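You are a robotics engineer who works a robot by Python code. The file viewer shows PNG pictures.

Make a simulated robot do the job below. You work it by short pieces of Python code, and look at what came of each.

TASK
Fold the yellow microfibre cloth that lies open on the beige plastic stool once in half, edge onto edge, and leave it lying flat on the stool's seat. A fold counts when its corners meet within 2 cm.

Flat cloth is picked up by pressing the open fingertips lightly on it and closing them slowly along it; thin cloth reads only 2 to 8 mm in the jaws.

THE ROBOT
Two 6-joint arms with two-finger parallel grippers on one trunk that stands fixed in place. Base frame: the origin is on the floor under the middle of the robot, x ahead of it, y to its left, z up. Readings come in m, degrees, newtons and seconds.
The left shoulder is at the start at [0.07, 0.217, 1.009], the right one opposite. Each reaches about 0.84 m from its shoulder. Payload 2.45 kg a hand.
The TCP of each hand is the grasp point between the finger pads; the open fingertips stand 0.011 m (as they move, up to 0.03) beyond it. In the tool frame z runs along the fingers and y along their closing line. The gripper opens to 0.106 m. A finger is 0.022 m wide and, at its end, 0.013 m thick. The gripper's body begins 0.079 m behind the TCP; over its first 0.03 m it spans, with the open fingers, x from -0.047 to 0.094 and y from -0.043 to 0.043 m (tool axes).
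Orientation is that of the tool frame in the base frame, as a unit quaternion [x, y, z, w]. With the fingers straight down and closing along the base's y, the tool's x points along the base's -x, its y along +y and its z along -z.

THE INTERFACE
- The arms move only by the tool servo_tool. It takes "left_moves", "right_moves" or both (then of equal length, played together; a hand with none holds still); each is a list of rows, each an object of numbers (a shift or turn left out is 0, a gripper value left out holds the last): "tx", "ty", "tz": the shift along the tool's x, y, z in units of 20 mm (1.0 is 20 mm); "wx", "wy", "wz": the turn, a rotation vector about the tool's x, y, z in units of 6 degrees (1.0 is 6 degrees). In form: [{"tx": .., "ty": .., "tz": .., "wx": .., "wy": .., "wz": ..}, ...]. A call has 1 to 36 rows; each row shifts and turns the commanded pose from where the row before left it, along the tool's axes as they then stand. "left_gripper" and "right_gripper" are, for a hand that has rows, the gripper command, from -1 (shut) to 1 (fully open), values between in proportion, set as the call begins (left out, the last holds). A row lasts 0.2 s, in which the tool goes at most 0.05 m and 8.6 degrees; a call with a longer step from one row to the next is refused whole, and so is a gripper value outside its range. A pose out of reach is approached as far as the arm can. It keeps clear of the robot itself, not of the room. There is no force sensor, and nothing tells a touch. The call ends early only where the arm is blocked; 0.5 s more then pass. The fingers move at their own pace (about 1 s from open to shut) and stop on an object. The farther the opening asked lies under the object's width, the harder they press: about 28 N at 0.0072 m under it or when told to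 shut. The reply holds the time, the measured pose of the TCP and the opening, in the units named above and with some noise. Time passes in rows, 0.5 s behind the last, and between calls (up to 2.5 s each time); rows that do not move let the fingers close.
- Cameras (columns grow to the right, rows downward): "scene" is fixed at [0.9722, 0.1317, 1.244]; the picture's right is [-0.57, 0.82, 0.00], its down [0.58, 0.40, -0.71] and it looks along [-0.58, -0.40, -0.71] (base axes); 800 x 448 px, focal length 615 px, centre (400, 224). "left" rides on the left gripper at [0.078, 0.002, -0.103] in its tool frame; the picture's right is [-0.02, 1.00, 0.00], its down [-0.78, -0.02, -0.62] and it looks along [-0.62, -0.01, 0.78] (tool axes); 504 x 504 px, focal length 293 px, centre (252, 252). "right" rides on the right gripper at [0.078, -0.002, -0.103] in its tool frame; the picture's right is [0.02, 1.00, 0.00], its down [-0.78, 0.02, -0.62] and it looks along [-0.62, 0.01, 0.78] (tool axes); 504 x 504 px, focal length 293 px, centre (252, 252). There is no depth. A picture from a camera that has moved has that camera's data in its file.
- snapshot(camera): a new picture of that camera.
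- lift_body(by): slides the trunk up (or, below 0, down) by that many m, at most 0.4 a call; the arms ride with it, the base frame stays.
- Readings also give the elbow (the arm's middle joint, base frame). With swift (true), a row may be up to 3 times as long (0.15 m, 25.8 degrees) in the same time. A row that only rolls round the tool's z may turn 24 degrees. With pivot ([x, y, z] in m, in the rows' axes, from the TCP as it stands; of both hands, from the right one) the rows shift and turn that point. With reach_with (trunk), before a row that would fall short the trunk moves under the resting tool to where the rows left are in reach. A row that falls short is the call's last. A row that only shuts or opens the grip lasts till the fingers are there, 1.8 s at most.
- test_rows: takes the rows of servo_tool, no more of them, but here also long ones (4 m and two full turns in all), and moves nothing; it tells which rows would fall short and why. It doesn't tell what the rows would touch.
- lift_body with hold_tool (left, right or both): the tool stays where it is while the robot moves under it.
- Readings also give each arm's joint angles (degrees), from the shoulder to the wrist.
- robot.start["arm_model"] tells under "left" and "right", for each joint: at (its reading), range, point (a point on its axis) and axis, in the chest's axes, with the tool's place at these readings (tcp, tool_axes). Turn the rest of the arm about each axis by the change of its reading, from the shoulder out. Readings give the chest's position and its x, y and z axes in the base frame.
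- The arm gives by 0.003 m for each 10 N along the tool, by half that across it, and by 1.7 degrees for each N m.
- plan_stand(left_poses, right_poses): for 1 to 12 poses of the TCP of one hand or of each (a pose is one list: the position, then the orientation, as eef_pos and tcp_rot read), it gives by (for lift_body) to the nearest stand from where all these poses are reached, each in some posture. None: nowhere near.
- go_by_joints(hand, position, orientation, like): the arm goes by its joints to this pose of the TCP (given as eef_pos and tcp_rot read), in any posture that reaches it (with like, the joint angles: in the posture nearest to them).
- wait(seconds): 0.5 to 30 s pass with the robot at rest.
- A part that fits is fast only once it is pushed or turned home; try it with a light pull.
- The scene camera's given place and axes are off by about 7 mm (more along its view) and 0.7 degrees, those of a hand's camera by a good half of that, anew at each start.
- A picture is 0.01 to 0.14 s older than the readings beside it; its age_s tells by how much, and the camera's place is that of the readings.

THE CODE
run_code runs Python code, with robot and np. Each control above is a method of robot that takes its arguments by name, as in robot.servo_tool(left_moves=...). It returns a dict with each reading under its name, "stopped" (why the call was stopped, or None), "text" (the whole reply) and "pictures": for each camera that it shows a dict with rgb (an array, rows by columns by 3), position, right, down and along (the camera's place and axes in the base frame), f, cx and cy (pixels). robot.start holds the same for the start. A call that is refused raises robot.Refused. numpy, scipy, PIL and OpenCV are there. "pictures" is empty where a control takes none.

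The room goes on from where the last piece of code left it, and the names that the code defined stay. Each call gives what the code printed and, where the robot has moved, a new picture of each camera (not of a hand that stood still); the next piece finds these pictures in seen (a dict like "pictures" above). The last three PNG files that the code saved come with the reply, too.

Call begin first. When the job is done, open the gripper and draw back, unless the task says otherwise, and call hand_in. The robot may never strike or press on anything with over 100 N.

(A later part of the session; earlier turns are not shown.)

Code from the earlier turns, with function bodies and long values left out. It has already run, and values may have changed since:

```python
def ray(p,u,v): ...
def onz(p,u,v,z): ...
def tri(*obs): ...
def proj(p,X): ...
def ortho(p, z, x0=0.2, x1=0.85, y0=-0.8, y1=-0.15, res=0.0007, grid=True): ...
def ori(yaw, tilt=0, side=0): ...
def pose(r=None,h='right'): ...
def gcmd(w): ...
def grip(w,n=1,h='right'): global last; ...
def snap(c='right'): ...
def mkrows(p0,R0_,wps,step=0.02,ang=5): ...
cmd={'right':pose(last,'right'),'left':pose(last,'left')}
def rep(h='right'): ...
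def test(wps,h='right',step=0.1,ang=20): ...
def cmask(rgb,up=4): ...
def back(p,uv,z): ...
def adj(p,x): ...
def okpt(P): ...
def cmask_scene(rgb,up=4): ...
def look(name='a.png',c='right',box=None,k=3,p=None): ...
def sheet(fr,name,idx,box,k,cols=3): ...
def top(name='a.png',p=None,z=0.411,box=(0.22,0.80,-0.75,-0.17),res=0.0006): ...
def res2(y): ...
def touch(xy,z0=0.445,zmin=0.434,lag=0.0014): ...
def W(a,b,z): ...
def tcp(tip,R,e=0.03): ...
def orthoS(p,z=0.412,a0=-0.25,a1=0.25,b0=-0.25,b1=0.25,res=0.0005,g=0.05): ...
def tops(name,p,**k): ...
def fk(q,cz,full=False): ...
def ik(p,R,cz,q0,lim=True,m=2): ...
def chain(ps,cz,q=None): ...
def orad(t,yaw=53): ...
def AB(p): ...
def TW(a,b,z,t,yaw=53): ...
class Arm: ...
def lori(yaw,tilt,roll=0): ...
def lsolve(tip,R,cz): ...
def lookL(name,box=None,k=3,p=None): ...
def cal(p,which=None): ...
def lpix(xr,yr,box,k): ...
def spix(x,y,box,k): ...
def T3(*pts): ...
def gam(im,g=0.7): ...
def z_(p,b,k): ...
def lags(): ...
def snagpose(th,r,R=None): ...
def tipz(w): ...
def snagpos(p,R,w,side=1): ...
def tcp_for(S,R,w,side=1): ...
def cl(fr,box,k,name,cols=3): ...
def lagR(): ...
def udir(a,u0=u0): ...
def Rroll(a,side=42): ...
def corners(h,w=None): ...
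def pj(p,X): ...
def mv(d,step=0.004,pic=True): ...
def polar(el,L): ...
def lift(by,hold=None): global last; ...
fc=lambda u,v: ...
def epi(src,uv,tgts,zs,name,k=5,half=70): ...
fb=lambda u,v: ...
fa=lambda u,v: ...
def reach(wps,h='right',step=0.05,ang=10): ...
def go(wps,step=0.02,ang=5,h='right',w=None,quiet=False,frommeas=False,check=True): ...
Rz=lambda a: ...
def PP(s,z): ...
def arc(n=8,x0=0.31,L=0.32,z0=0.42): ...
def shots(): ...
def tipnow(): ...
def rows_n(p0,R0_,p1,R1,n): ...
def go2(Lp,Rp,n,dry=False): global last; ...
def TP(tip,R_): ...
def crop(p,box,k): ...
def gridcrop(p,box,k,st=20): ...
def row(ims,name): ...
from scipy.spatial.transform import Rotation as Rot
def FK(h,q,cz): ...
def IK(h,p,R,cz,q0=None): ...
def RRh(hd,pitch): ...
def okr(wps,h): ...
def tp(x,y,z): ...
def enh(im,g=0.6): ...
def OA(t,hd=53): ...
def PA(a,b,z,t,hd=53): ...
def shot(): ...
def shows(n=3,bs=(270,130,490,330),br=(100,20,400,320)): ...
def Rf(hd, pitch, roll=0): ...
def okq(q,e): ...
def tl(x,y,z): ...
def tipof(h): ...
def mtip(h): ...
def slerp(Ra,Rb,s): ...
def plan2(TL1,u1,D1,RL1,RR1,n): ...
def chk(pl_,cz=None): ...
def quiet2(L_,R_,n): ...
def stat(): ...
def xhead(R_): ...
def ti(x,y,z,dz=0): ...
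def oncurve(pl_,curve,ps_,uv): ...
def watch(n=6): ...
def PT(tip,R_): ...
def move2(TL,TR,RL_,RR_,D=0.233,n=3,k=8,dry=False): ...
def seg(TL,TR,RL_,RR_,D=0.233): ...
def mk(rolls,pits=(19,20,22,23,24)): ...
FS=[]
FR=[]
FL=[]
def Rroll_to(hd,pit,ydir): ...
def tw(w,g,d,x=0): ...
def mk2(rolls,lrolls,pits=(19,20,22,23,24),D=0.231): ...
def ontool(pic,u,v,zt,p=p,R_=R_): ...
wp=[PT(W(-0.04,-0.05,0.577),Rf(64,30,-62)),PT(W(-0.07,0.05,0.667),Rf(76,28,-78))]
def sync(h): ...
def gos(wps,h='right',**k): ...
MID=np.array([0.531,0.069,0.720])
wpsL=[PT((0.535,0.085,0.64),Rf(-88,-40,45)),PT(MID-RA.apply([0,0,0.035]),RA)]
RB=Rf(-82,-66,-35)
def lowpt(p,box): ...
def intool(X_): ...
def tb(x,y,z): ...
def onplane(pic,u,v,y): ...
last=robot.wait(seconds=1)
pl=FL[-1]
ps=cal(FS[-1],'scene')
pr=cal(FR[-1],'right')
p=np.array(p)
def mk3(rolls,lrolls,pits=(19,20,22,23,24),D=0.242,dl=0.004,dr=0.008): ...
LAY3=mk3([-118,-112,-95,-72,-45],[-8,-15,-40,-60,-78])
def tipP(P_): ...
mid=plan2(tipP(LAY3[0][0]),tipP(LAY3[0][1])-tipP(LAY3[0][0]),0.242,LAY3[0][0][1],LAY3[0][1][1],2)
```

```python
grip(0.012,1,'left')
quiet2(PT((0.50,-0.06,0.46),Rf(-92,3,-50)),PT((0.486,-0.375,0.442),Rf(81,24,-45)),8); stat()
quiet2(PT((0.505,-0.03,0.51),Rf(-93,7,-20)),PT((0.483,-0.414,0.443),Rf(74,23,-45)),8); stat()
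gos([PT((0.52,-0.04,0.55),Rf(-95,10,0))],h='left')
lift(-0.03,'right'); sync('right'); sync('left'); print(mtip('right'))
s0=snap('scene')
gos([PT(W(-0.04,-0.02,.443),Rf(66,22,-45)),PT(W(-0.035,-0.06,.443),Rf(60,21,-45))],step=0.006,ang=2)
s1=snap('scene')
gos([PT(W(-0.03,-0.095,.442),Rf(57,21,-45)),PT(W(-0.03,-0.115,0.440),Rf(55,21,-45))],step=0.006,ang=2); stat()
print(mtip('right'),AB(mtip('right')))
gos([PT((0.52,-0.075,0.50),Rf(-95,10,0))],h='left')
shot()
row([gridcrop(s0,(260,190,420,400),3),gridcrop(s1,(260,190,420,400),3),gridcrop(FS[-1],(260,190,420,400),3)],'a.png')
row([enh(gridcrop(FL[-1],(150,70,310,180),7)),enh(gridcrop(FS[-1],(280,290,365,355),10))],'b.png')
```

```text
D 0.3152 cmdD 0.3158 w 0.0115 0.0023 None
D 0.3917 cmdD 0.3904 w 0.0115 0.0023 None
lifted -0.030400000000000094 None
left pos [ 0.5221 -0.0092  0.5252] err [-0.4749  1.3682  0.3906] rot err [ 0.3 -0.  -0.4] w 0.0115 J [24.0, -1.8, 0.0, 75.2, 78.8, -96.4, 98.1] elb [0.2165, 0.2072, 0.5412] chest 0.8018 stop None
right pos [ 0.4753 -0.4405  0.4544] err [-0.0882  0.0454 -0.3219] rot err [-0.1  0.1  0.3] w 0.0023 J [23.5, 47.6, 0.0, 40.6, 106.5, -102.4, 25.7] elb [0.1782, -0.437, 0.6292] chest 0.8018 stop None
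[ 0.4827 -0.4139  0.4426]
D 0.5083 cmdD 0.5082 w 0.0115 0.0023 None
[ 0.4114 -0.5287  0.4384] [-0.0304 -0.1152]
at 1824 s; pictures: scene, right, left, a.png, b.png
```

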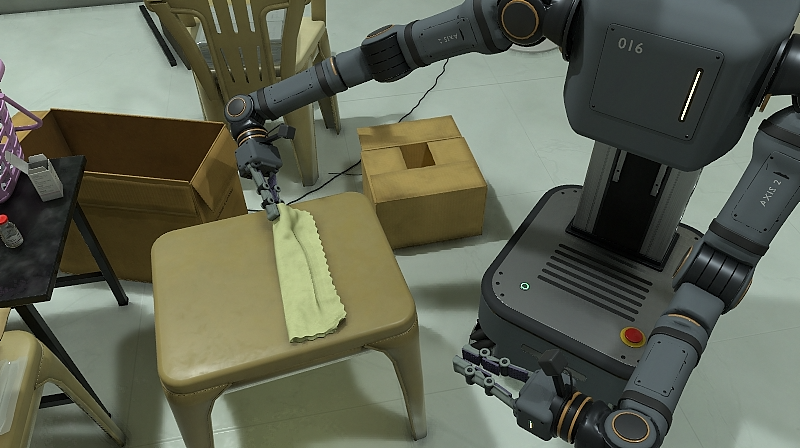

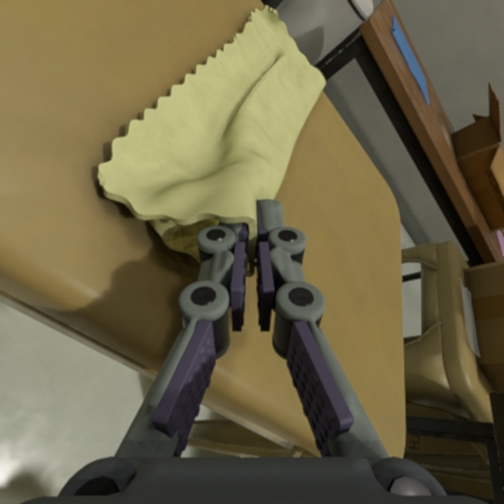

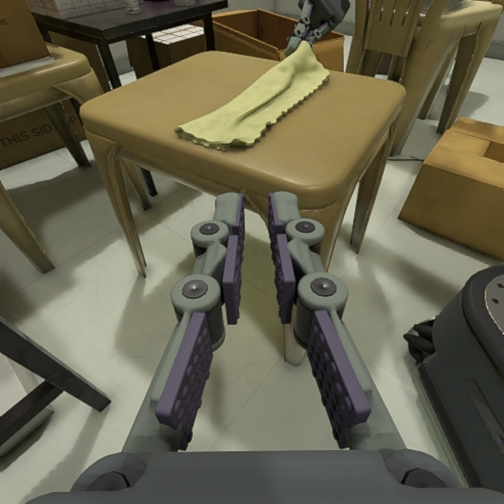

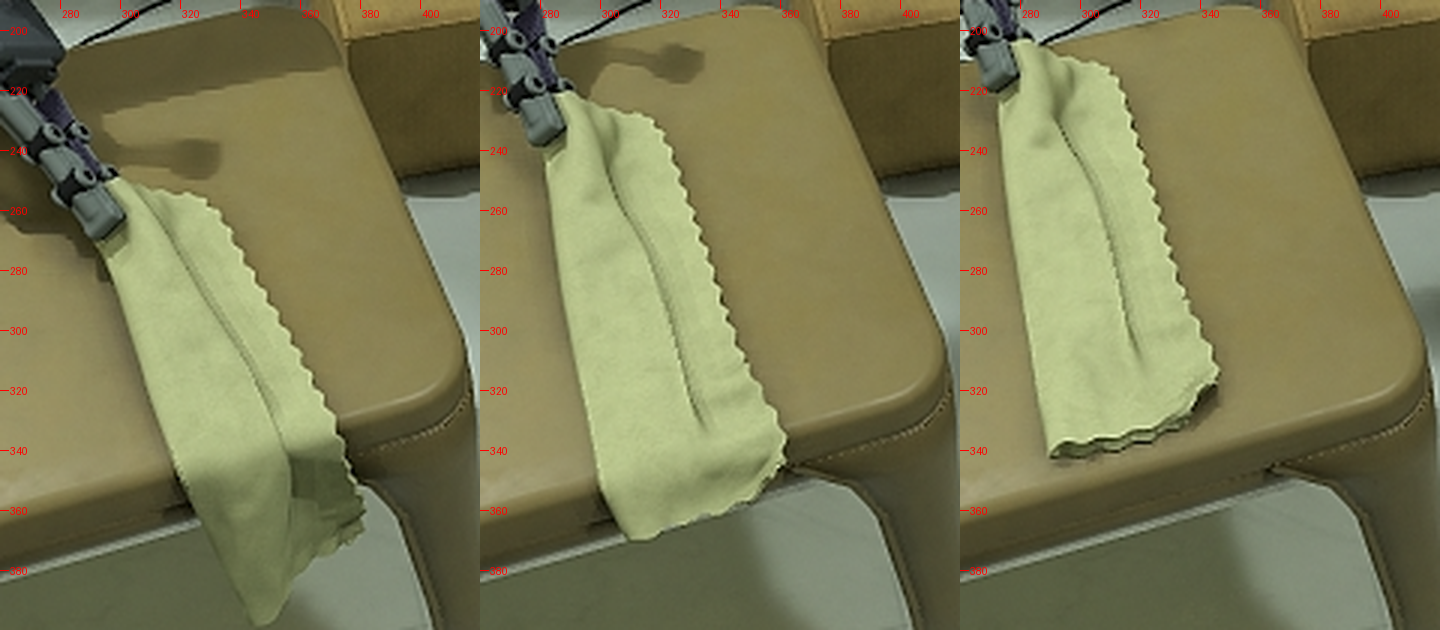

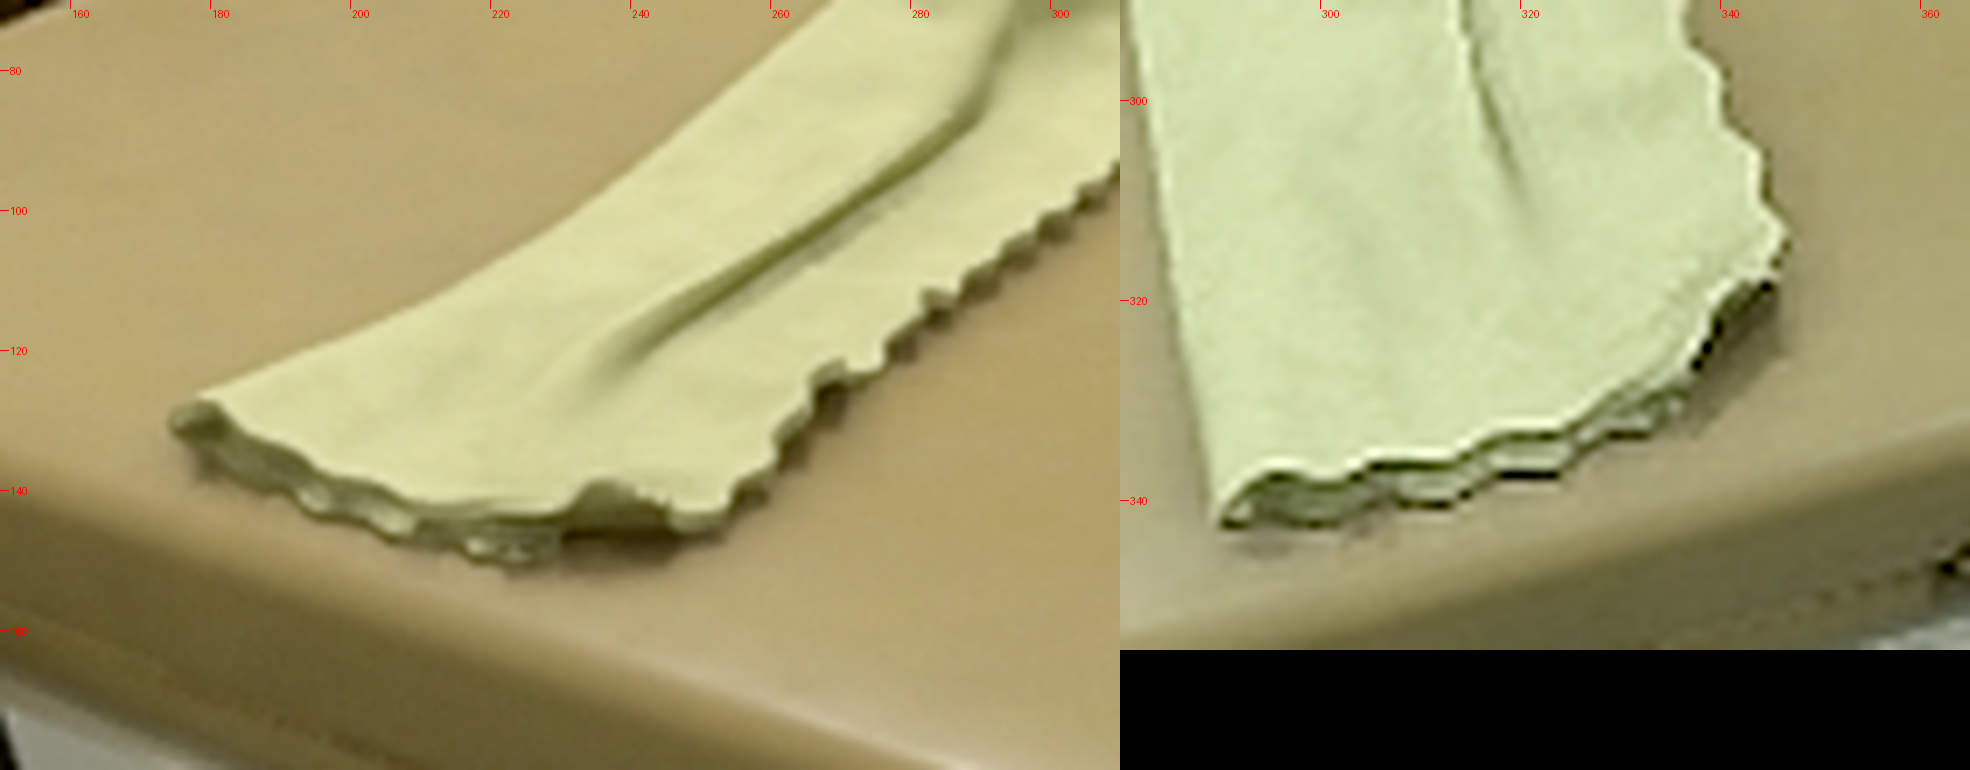

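```python
p1=FL[-1]; ps=cal(FS[-1],'scene')
row([enh(gridcrop(p1,(205,120,275,160),14)),enh(gridcrop(FS[-1],(315,300,355,342),14))],'a.png')
def ab3(X_): return np.r_[AB(X_)*1000,X_[2]*1000].round(0)
for n,a,b in [('fold',(175,130),(290,342)),('K3 lip',(237,139),(341,320)),('K3 lip2',(243,141),(345,318)),('K3 side tip',(253,144),(347,314)),('K4',(229,149),(337,329)),('K4 tip',(223,150.5),(333,333))]:
    X_,r=tri((p1,*a),(ps,*b)); print(n,ab3(X_),round(r[0]*1000,1))
for n,uv,z in [('fold',(290,342),0.418),('b4',(333,333),0.412),('K4',(337,329),0.412)]: print(n,ab3(onz(ps,*uv,z)))
```

```text
fold [  6. 148. 418.] 1.2
K3 lip [-83. 135. 422.] 2.1
K3 lip2 [-90. 133. 420.] 1.7
K3 side tip [-96. 120. 412.] 1.6
K4 [-73. 141. 408.] 2.2
K4 tip [-65. 144. 405.] 2.6
fold [  7. 150. 418.]
b4 [-63. 152. 412.]
K4 [-72. 146. 412.]
at 1824 s; pictures: a.png
```

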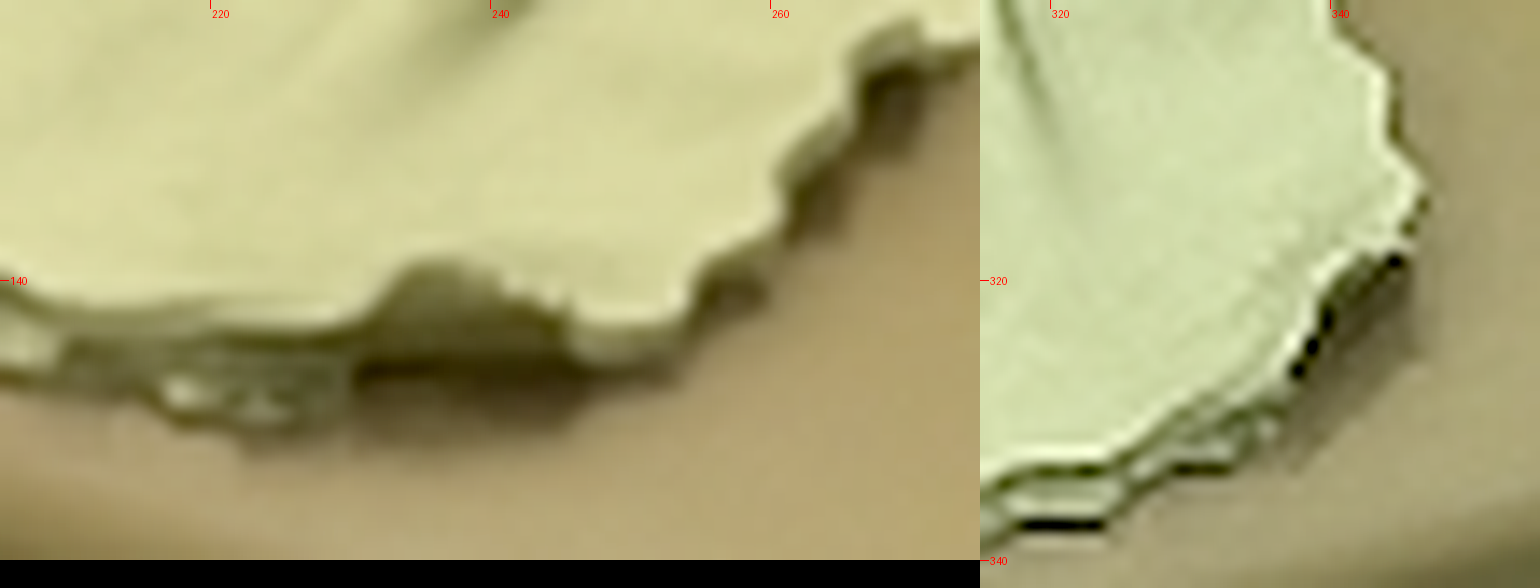

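```python
sync('left'); sync('right')
gos([PT((0.52,0.05,0.53),Rf(-93,0,20)),PT((0.53,0.14,0.56),Rf(-90,-25,45))],h='left')
lift(0.085); sync('left'); sync('right')
gos(wp,step=0.010,ang=3)
gos([((0.48,-0.24,0.787),Rf(78,27,-80)),((0.49,-0.13,0.917),Rf(80,26,-83)),((0.4943,-0.021,0.988),Rf(80,26,-85))],step=0.008,ang=3)
lift(-0.04,'right'); sync('left'); sync('right')
grip(0.06,1,'left')
gos(wpsL,h='left'); rep('left'); rep('right')
last=robot.wait(seconds=6); shot(); pA=FL[-1]; sA=cal(FS[-1],'scene')
row([enh(gridcrop(pA,(170,60,410,260),5)),enh(gridcrop(FS[-1],(515,250,625,350),6))],'a.png')
```

```text
lifted 0.08520000000000005 None
left pos [0.5324 0.1657 0.6299] err [ 2.4    -1.4892 -2.6215] rot err [-0.1  0.2 -0.1] w 0.0115 J [29.0, 15.6, 0.0, 44.5, 126.5, -106.7, 35.7] elb [0.236, 0.2983, 0.6499] chest 0.887 stop None
right pos [ 0.3975 -0.5517  0.5333] err [ 2.   0.1 -1. ] rot err [ 0.2  0.  -0. ] w 0.0023 J [2.8, 60.4, 0.0, 36.1, 134.5, -94.7, 19.5] elb [0.1047, -0.4761, 0.7434] chest 0.887 stop None
lifted -0.03950000000000009 None
left pos [0.5332 0.1686 0.5899] err [ 0.8  2.9 -0.5] rot err [-0.2 -0.  -0.1] w 0.0115 J [28.7, 15.6, 0.0, 45.3, 126.7, -106.4, 36.2] elb [0.2349, 0.2974, 0.6094] chest 0.8471 stop None
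right pos [ 0.4916 -0.0205  0.99  ] err [-2.7  0.5  2. ] rot err [ 0.2 -0.1  0.3] w 0.0023 J [70.7, -0.8, 0.0, 97.5, 74.2, -113.3, 82.0] elb [0.3592, -0.2125, 0.7779] chest 0.8471 stop None
left pos [0.5282 0.0985 0.6628] err [-1.735  -0.9971  0.1916] rot err [ 0.3 -0.1  0.2] w 0.0595 J [24.6, -1.7, 0.0, 49.9, 149.5, -102.3, 34.5] elb [0.2216, 0.2073, 0.5863] chest 0.8471 stop None
right pos [ 0.4929 -0.0207  0.9887] err [ 1.3 -0.2 -1.3] rot err [-0.  -0.1  0.1] w 0.0023 J [70.6, -0.8, 0.0, 97.6, 74.2, -113.3, 82.0] elb [0.3592, -0.2125, 0.7779] chest 0.8471 stop None
at 1864 s; pictures: scene, right, left, a.png
```

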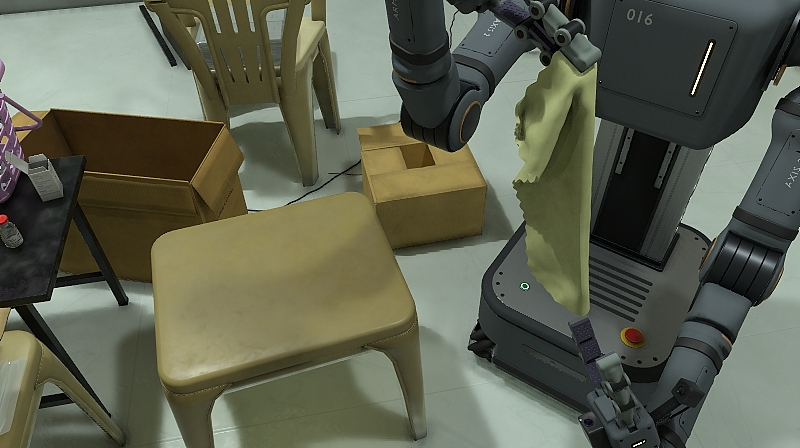

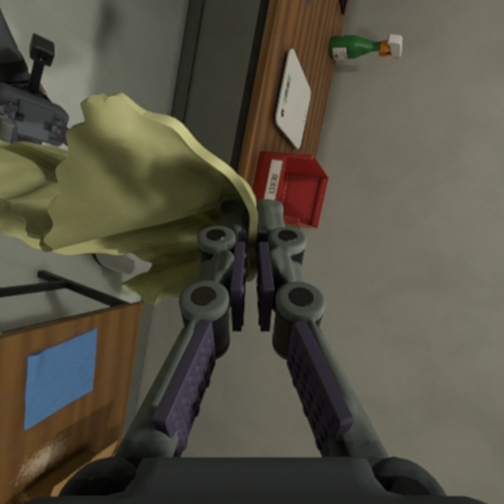

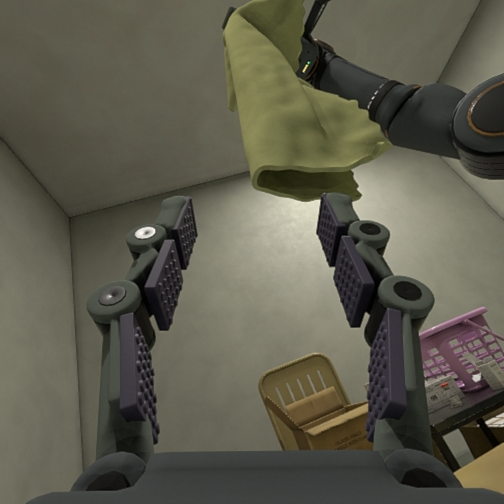

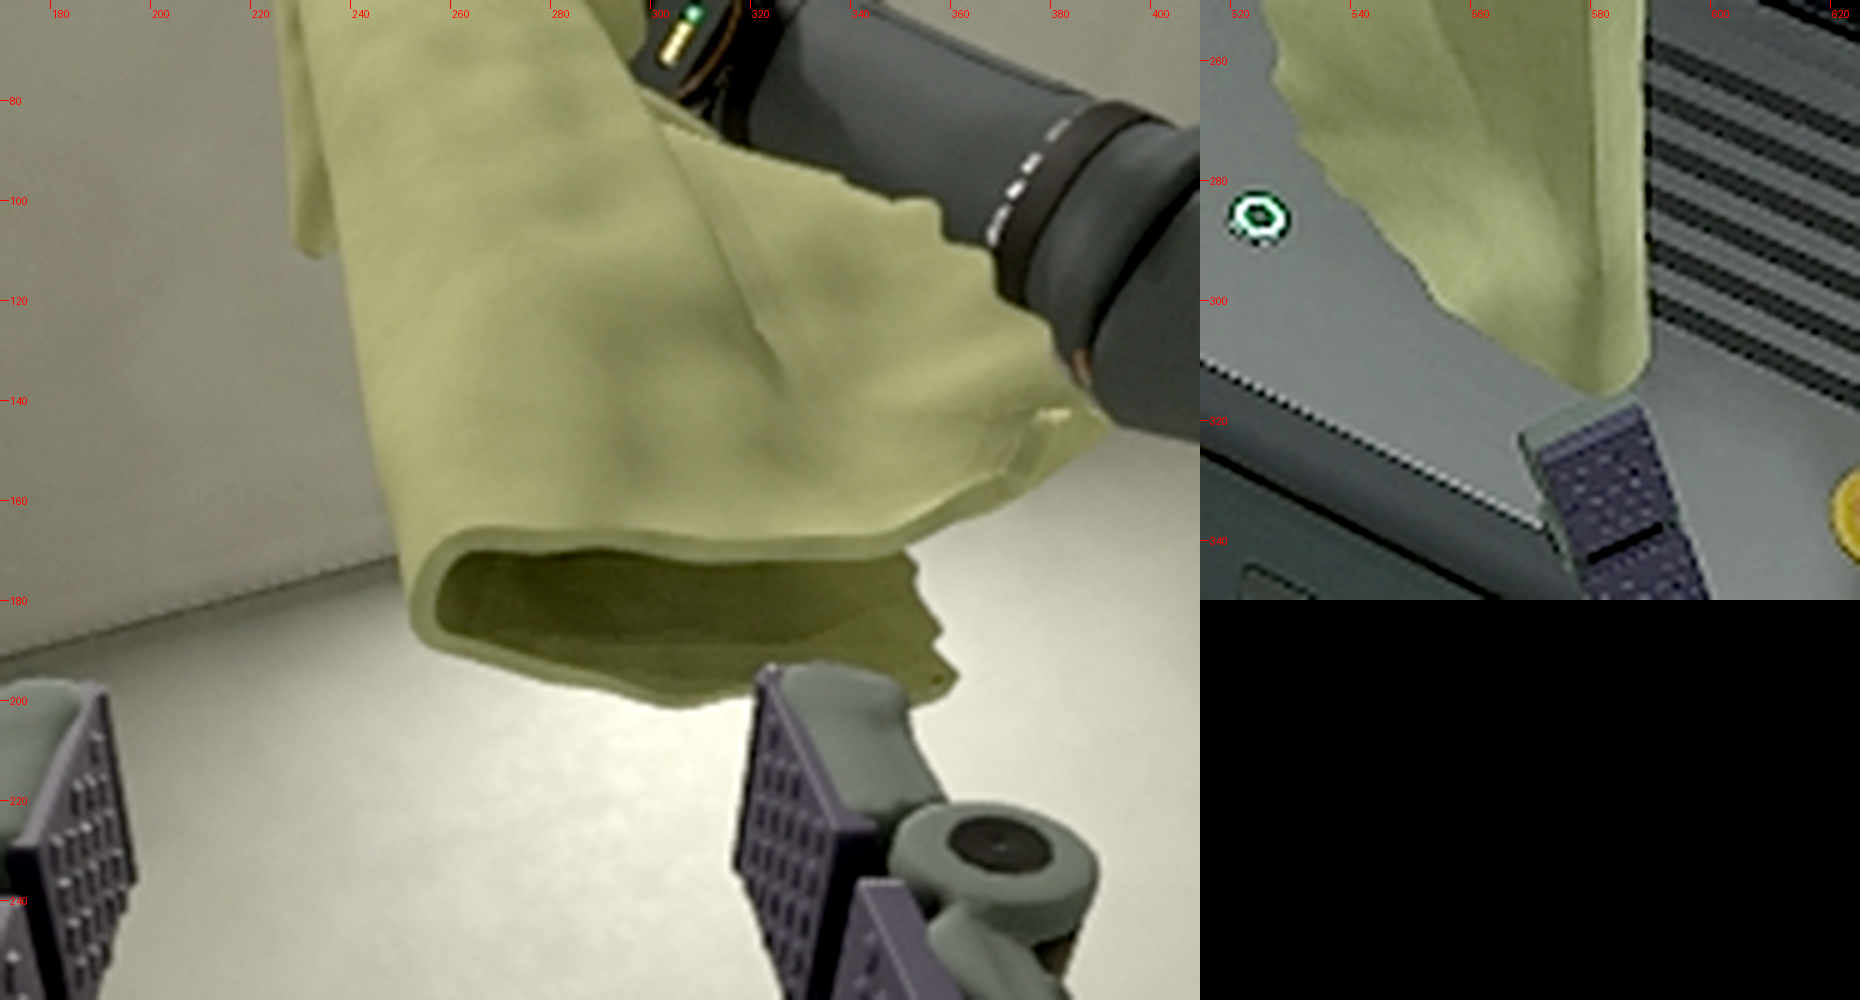

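```python
tgt=PT(MID-RB.apply([0,0,0.03]),RB)
gos([tgt],h='left',ang=7); rep('left')
last=robot.wait(seconds=8)
PB=[]
for k in range(3):
    robot.wait(seconds=0.5); PB.append(snap('left'))
shot(); pB=FL[-1]; sB=cal(FS[-1],'scene')
row([enh(gridcrop(q_,(215,150,315,290),5)) for q_ in PB[1:]+[pB]]+[enh(gridcrop(FS[-1],(515,250,605,330),5))],'a.png')
```

```text
left pos [0.5262 0.0913 0.6663] err [-1.4036 -1.8667  1.1127] rot err [-0.  -0.2  0.1] w 0.0595 J [22.4, -4.1, 0.0, 52.3, 152.0, -100.0, 108.9] elb [0.2103, 0.1962, 0.5805] chest 0.8471 stop None
at 1876 s; pictures: scene, left, a.png
```

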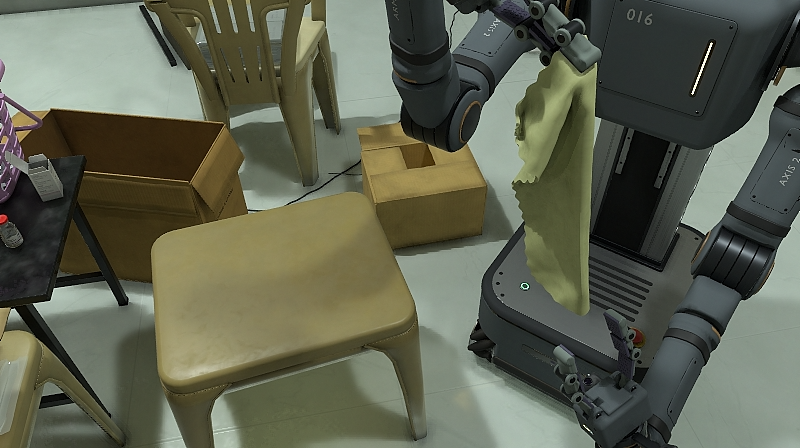

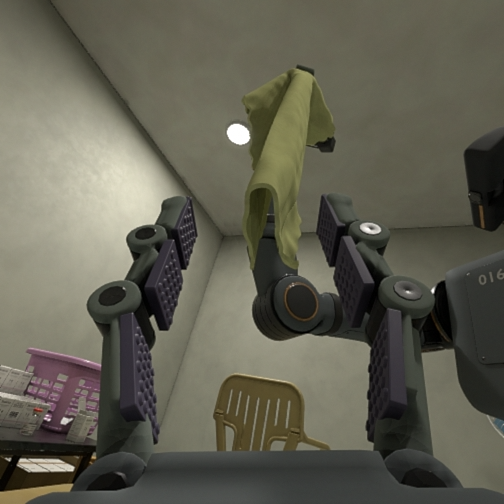

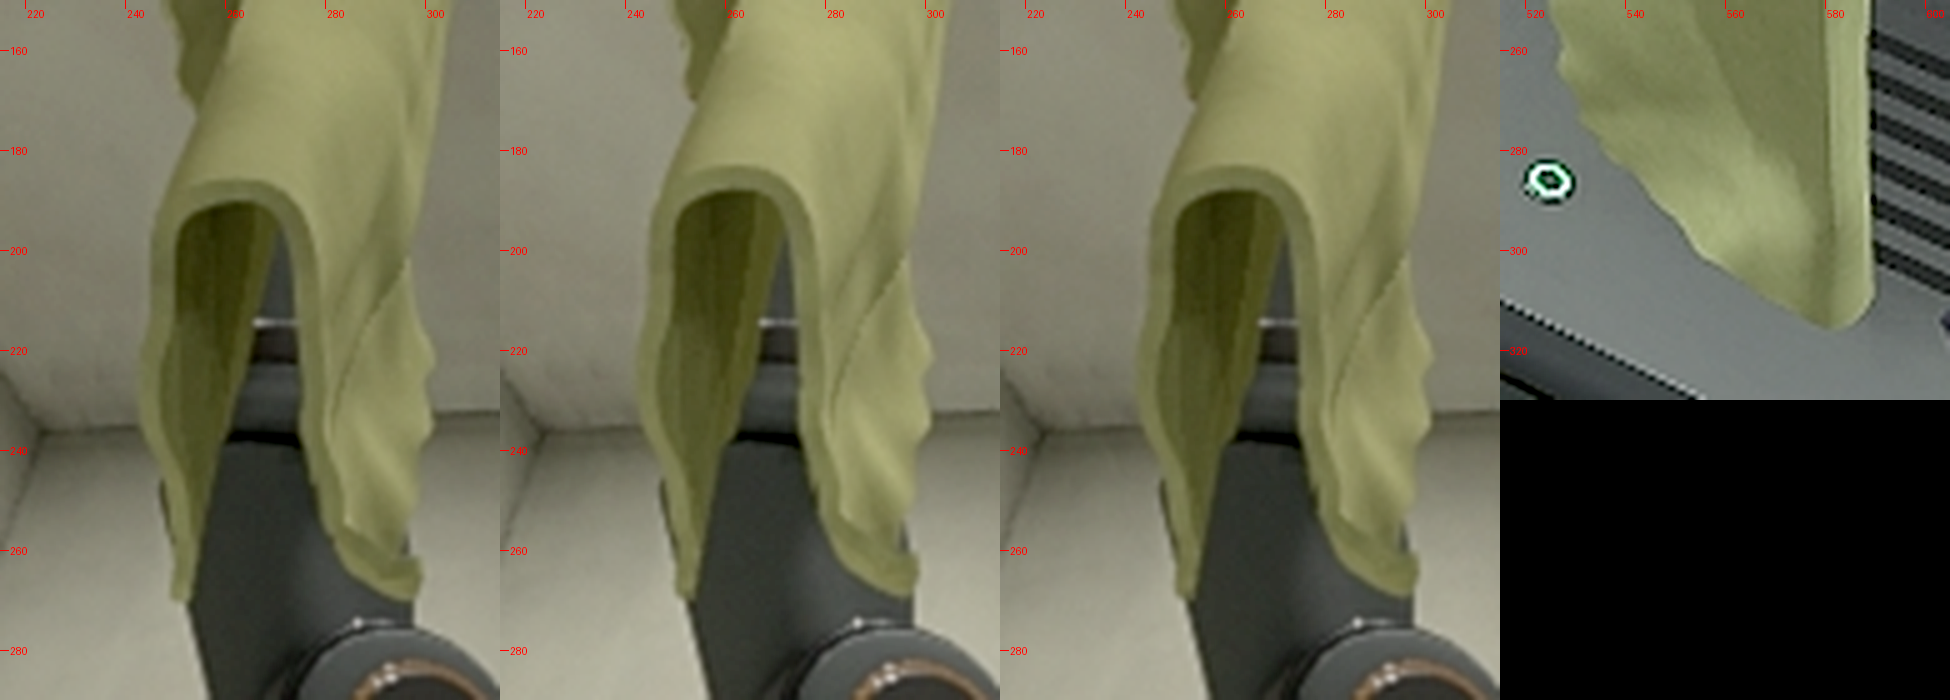

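```python
p,R_=pose(last,'left'); p=np.array(p)
cB4=[(249,190),(247,200),(246,215),(245,228),(248,242),(251,255),(252,269)]
cB3=[(249,190),(255,186),(264,185),(272,190),(276,202),(277,220),(277,238),(281,252),(286,262),(296,268)]
print('K4 wing')
for uv in [(255,186),(280,195),(306,201),(356,199),(361,195)]:
    r,X_,q=oncurve(pB,cB4,pA,uv); print(uv,intool(X_),round(r*1000,1),q.round(0))
print('K3 wing')
for uv in [(256,176),(262,169),(270,167),(290,167),(315,170),(345,169),(370,158),(391,145)]:
    r,X_,q=oncurve(pB,cB3,pA,uv); print(uv,intool(X_),round(r*1000,1),q.round(0))
for n,obs in [('K4',[(pB,252,269),(pA,361,196)]),('K3 tip',[(pB,297,268),(pA,391,145)]),('K3 lip',[(pB,297,261),(pA,380,142)]),('B',[(pB,249,190),(sB,582,315)]),('C',[(pB,266,185),(sB,589,309)])]:
    X_,r=tri(*obs); print(n,X_.round(4),intool(X_),round(r[0]*1000,1))
print('right tip',intool(mtip('right')))
```

```text
K4 wing
(255, 186) [-1.5 -1.2 56.1] 0.0 [249. 190.]
(280, 195) [-18.3  -3.5  55.2] 0.0 [246. 215.]
(306, 201) [-35.3  -3.3  53.5] 0.1 [247. 238.]
(356, 199) [-74.7  -1.1  66.7] 0.3 [252. 269.]
(361, 195) [-82.3  -1.2  75.3] 0.3 [252. 269.]
K3 wing
(256, 176) [-1.6  2.8 61.9] 0.0 [255. 186.]
(262, 169) [-6.2  4.  71.7] 0.0 [257. 186.]
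(270, 167) [-5.8 14.4 51. ] 0.0 [275. 200.]
(290, 167) [-18.   15.8  53.7] 0.0 [277. 215.]
(315, 170) [-33.9  16.6  55.7] 0.1 [277. 234.]
(345, 169) [-51.7  21.1  55.3] 0.0 [283. 255.]
(370, 158) [-62.4  31.1  53.6] 0.0 [296. 268.]
(391, 145) [-86.5  35.5  79.5] 0.9 [296. 268.]
K4 [ 0.4936 -0.0064  0.7063] [-81.7  -1.3  74.3] 0.5
K3 tip [0.4592 0.0044 0.7169] [-85.2  36.   77.8] 1.1
K3 lip [0.4628 0.0099 0.7202] [-77.9  35.7  78.7] 0.7
B [0.5315 0.0665 0.7146] [-1.6 -3.6 54.4] 2.6
C [0.5237 0.0707 0.7196] [-0.1  6.2 56.8] 3.1
right tip [ 20.8  62.5 315.4]
at 1876 s; pictures: none, as the robot has not moved
```

```python
UC=p+R_.apply([-0.007,0.0063,0.056]); print(UC)
fd=mtip('right')-UC; fd/=np.linalg.norm(fd); print(fd)
def frameU(phi,tilt=1.0,R0_=R_):
    z0=R0_.apply([0,0,1]); ax=np.cross(z0,fd); an=np.arcsin(np.linalg.norm(ax)); ax/=np.linalg.norm(ax)
    return Rot.from_rotvec(ax*an*tilt)*R0_*Rot.from_euler('z',phi,degrees=True)
q0=np.array(last['left_joint angles'])
for tilt in (0.5,0.75,1.0):
    for d in (-0.03,0.0):
        Ru=frameU(35,tilt); P_=(UC+Ru.apply([0.007,0,d-0.004]),Ru)
        q,e,_=IK('left',*P_,last['chest position'][2],q0); print(tilt,d,okq(q,e),q.round(0),reach([P_],'left')[:60])
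```

```text
[0.5204 0.0654 0.7165]
[-0.0861 -0.2232  0.971 ]
0.5 -0.03 True [  25.   -7.    0.   50.  154. -104.   73.] every row is in reach
0.5 0.0 True [ 23.  -9.   0.  58. 153. -98.  75.] every row is in reach
0.75 -0.03 True [  28.   -8.    0.   43.  156. -108.   72.] every row is in reach
0.75 0.0 True [  25.  -10.    0.   53.  155. -102.   74.] every row is in reach
1.0 -0.03 True [  33.   -9.    0.   36.  157. -113.   70.] every row is in reach
1.0 0.0 False [  28.  -10.    0.   49.  157. -106.   73.] every row is in reach
at 1876 s; pictures: scene
```

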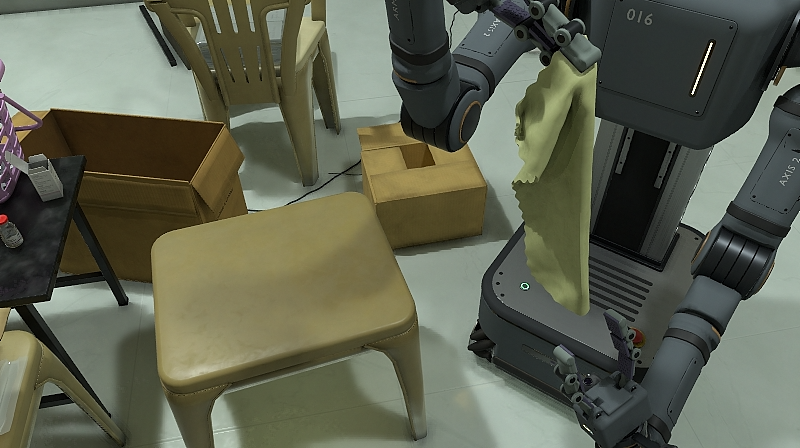

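```python
Ru=frameU(35,0.6)
def tu(x,y,d,R3=None):
    R3=R3 or Ru
    return (UC+R3.apply([x,y,d]),R3)
sync('left'); grip(0.045,1,'left')
gos([tu(0.006,0,-0.045)],h='left',ang=7); sync('left')
gos([tu(0.006,0,-0.003)],h='left',step=0.008); rep('left')
last=robot.wait(seconds=2); shot()
row([enh(gridcrop(FL[-1],(170,140,390,380),4)),enh(gridcrop(FS[-1],(515,250,635,370),8))],'a.png')
```

```text
left pos [0.5209 0.0727 0.7149] err [ 1.196   0.7043 -0.4992] rot err [-0.2  0.1  0.2] w 0.0448 J [22.8, -9.4, 0.0, 58.4, 153.9, -98.2, 74.9] elb [0.2099, 0.1689, 0.5857] chest 0.8465 stop None
at 1883 s; pictures: scene, left, a.png
```

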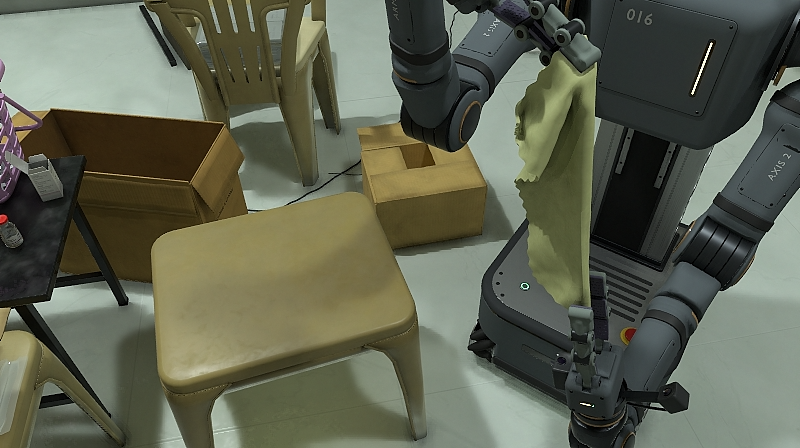

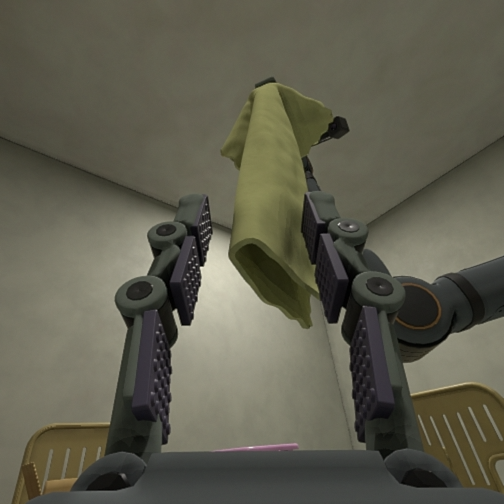

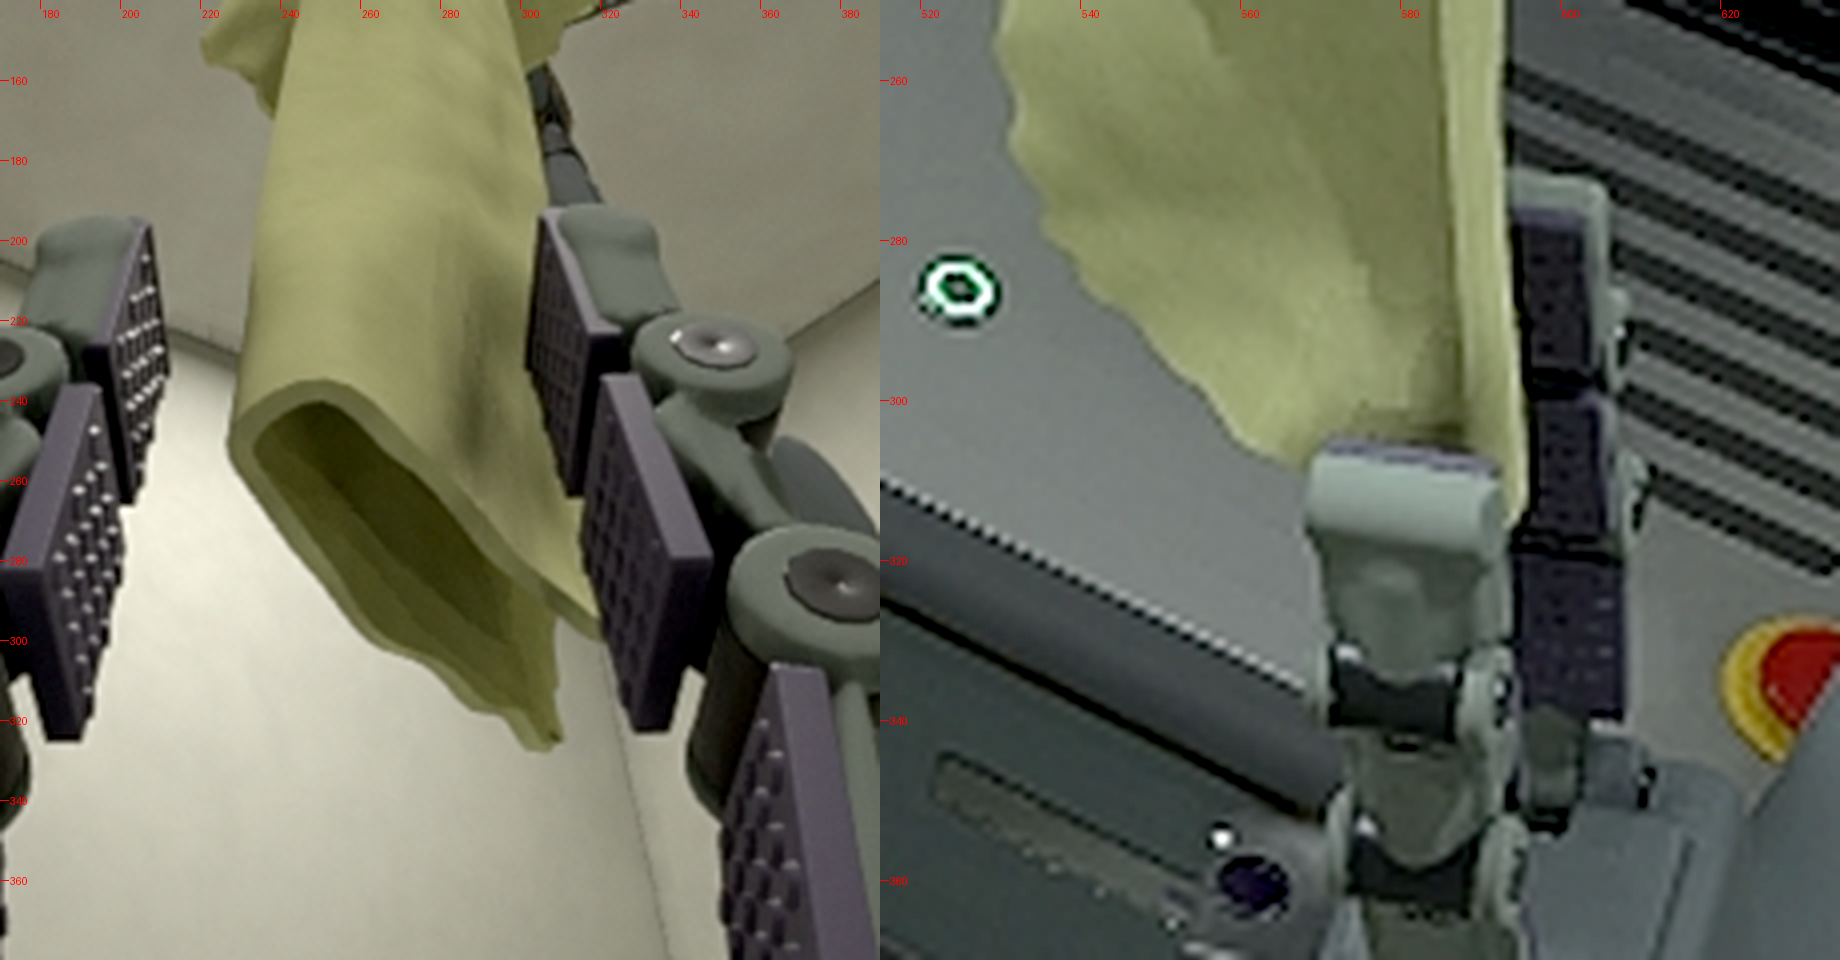

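```python
ims=[]
for w in (0.028,0.021,0.015,0.010):
    grip(w,1,'left'); last=robot.wait(seconds=0.7); pp=snap('left'); ims.append(enh(gridcrop(pp,(205,180,325,350),4)))
    print(last['left_gripper_width'])
row(ims,'a.png')
```

```text
0.0276
0.019
0.0141
0.008
at 1900 s; pictures: scene, left, a.png
```

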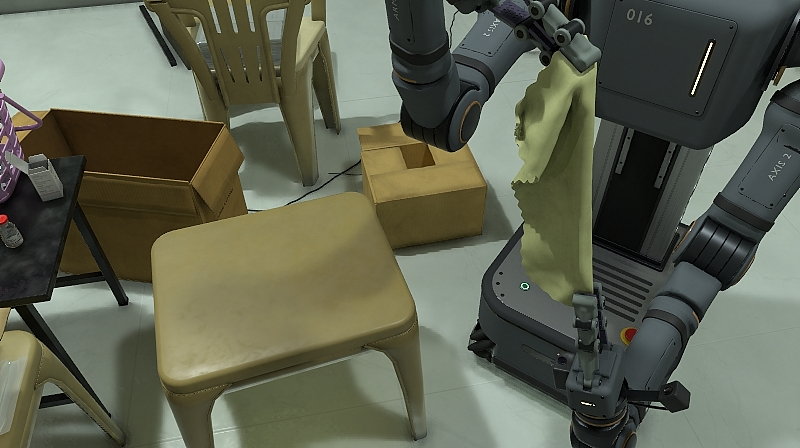

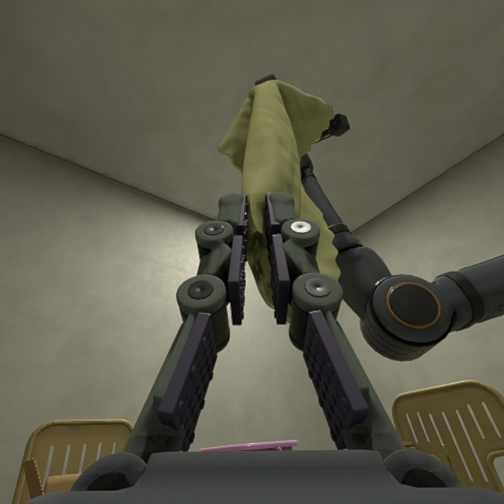

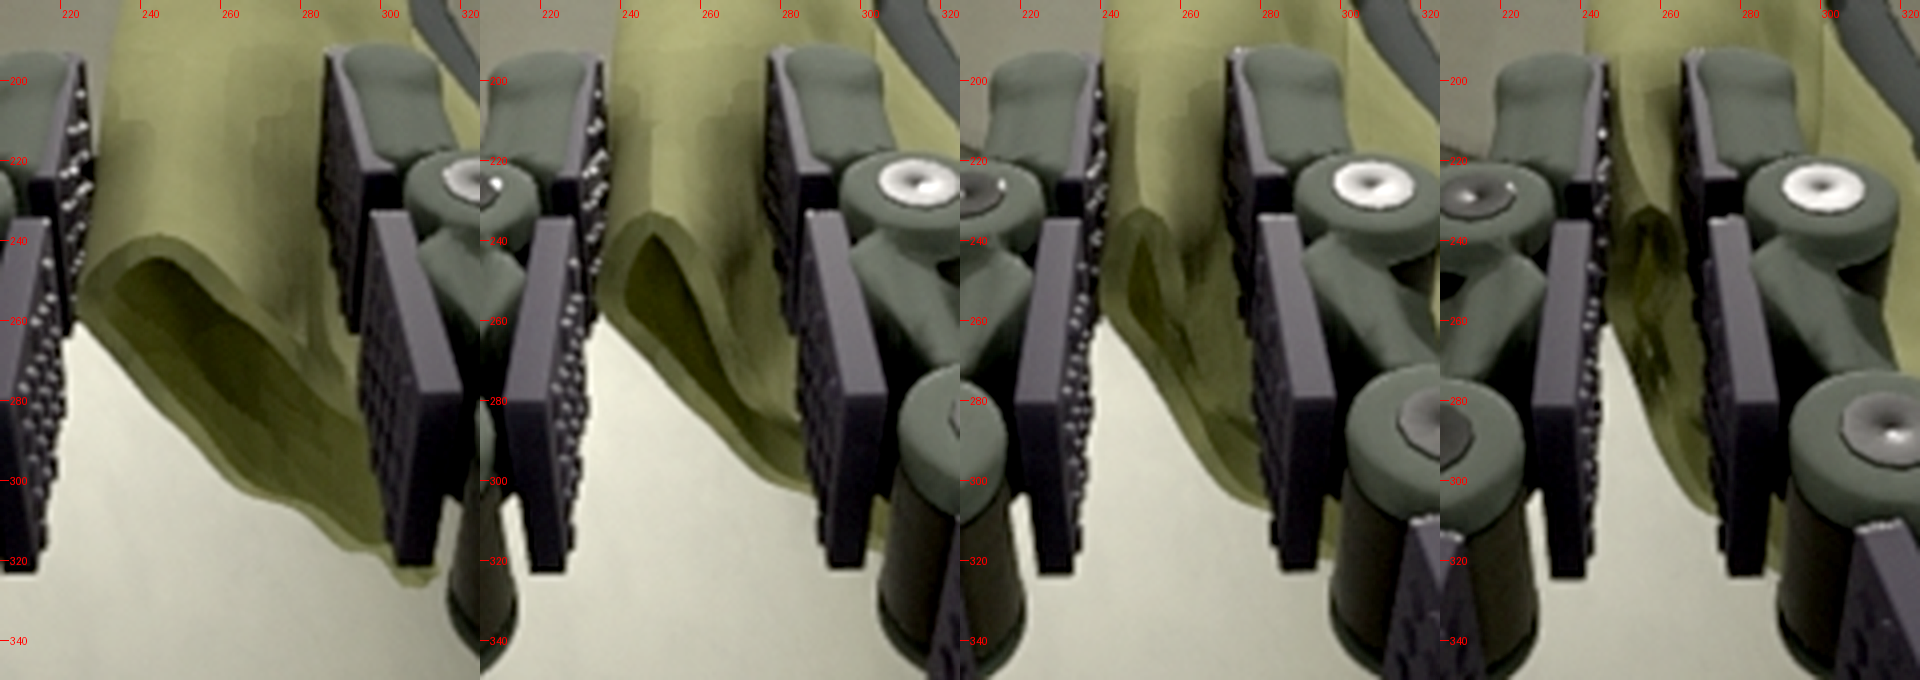

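```python
grip(0.003,1,'left'); print(watch(5)); last=robot.wait(seconds=0.5); stat(); p_a=snap('left')
sync('left'); pc,Rc=cmd['left']
tgt=(pc+Rc.apply([0,0,0.003]),Rc*Rot.from_euler('z',-33,degrees=True))
gos([tgt],h='left',ang=4); print(watch(3)); last=robot.wait(seconds=0.5); stat(); shot()
row([enh(gridcrop(p_a,(205,180,325,350),5)),enh(gridcrop(FL[-1],(205,180,325,350),5)),enh(gridcrop(FS[-1],(505,230,625,350),6))],'a.png')
```

```text
[0.0032, 0.0032, 0.0032, 0.0032, 0.0032]
D 0.2385 cmdD 0.2409 w 0.0032 0.0023 None
[0.0032, 0.0032, 0.0032]
D 0.2361 cmdD 0.2368 w 0.0032 0.0023 None
at 1909 s; pictures: scene, left, a.png
```

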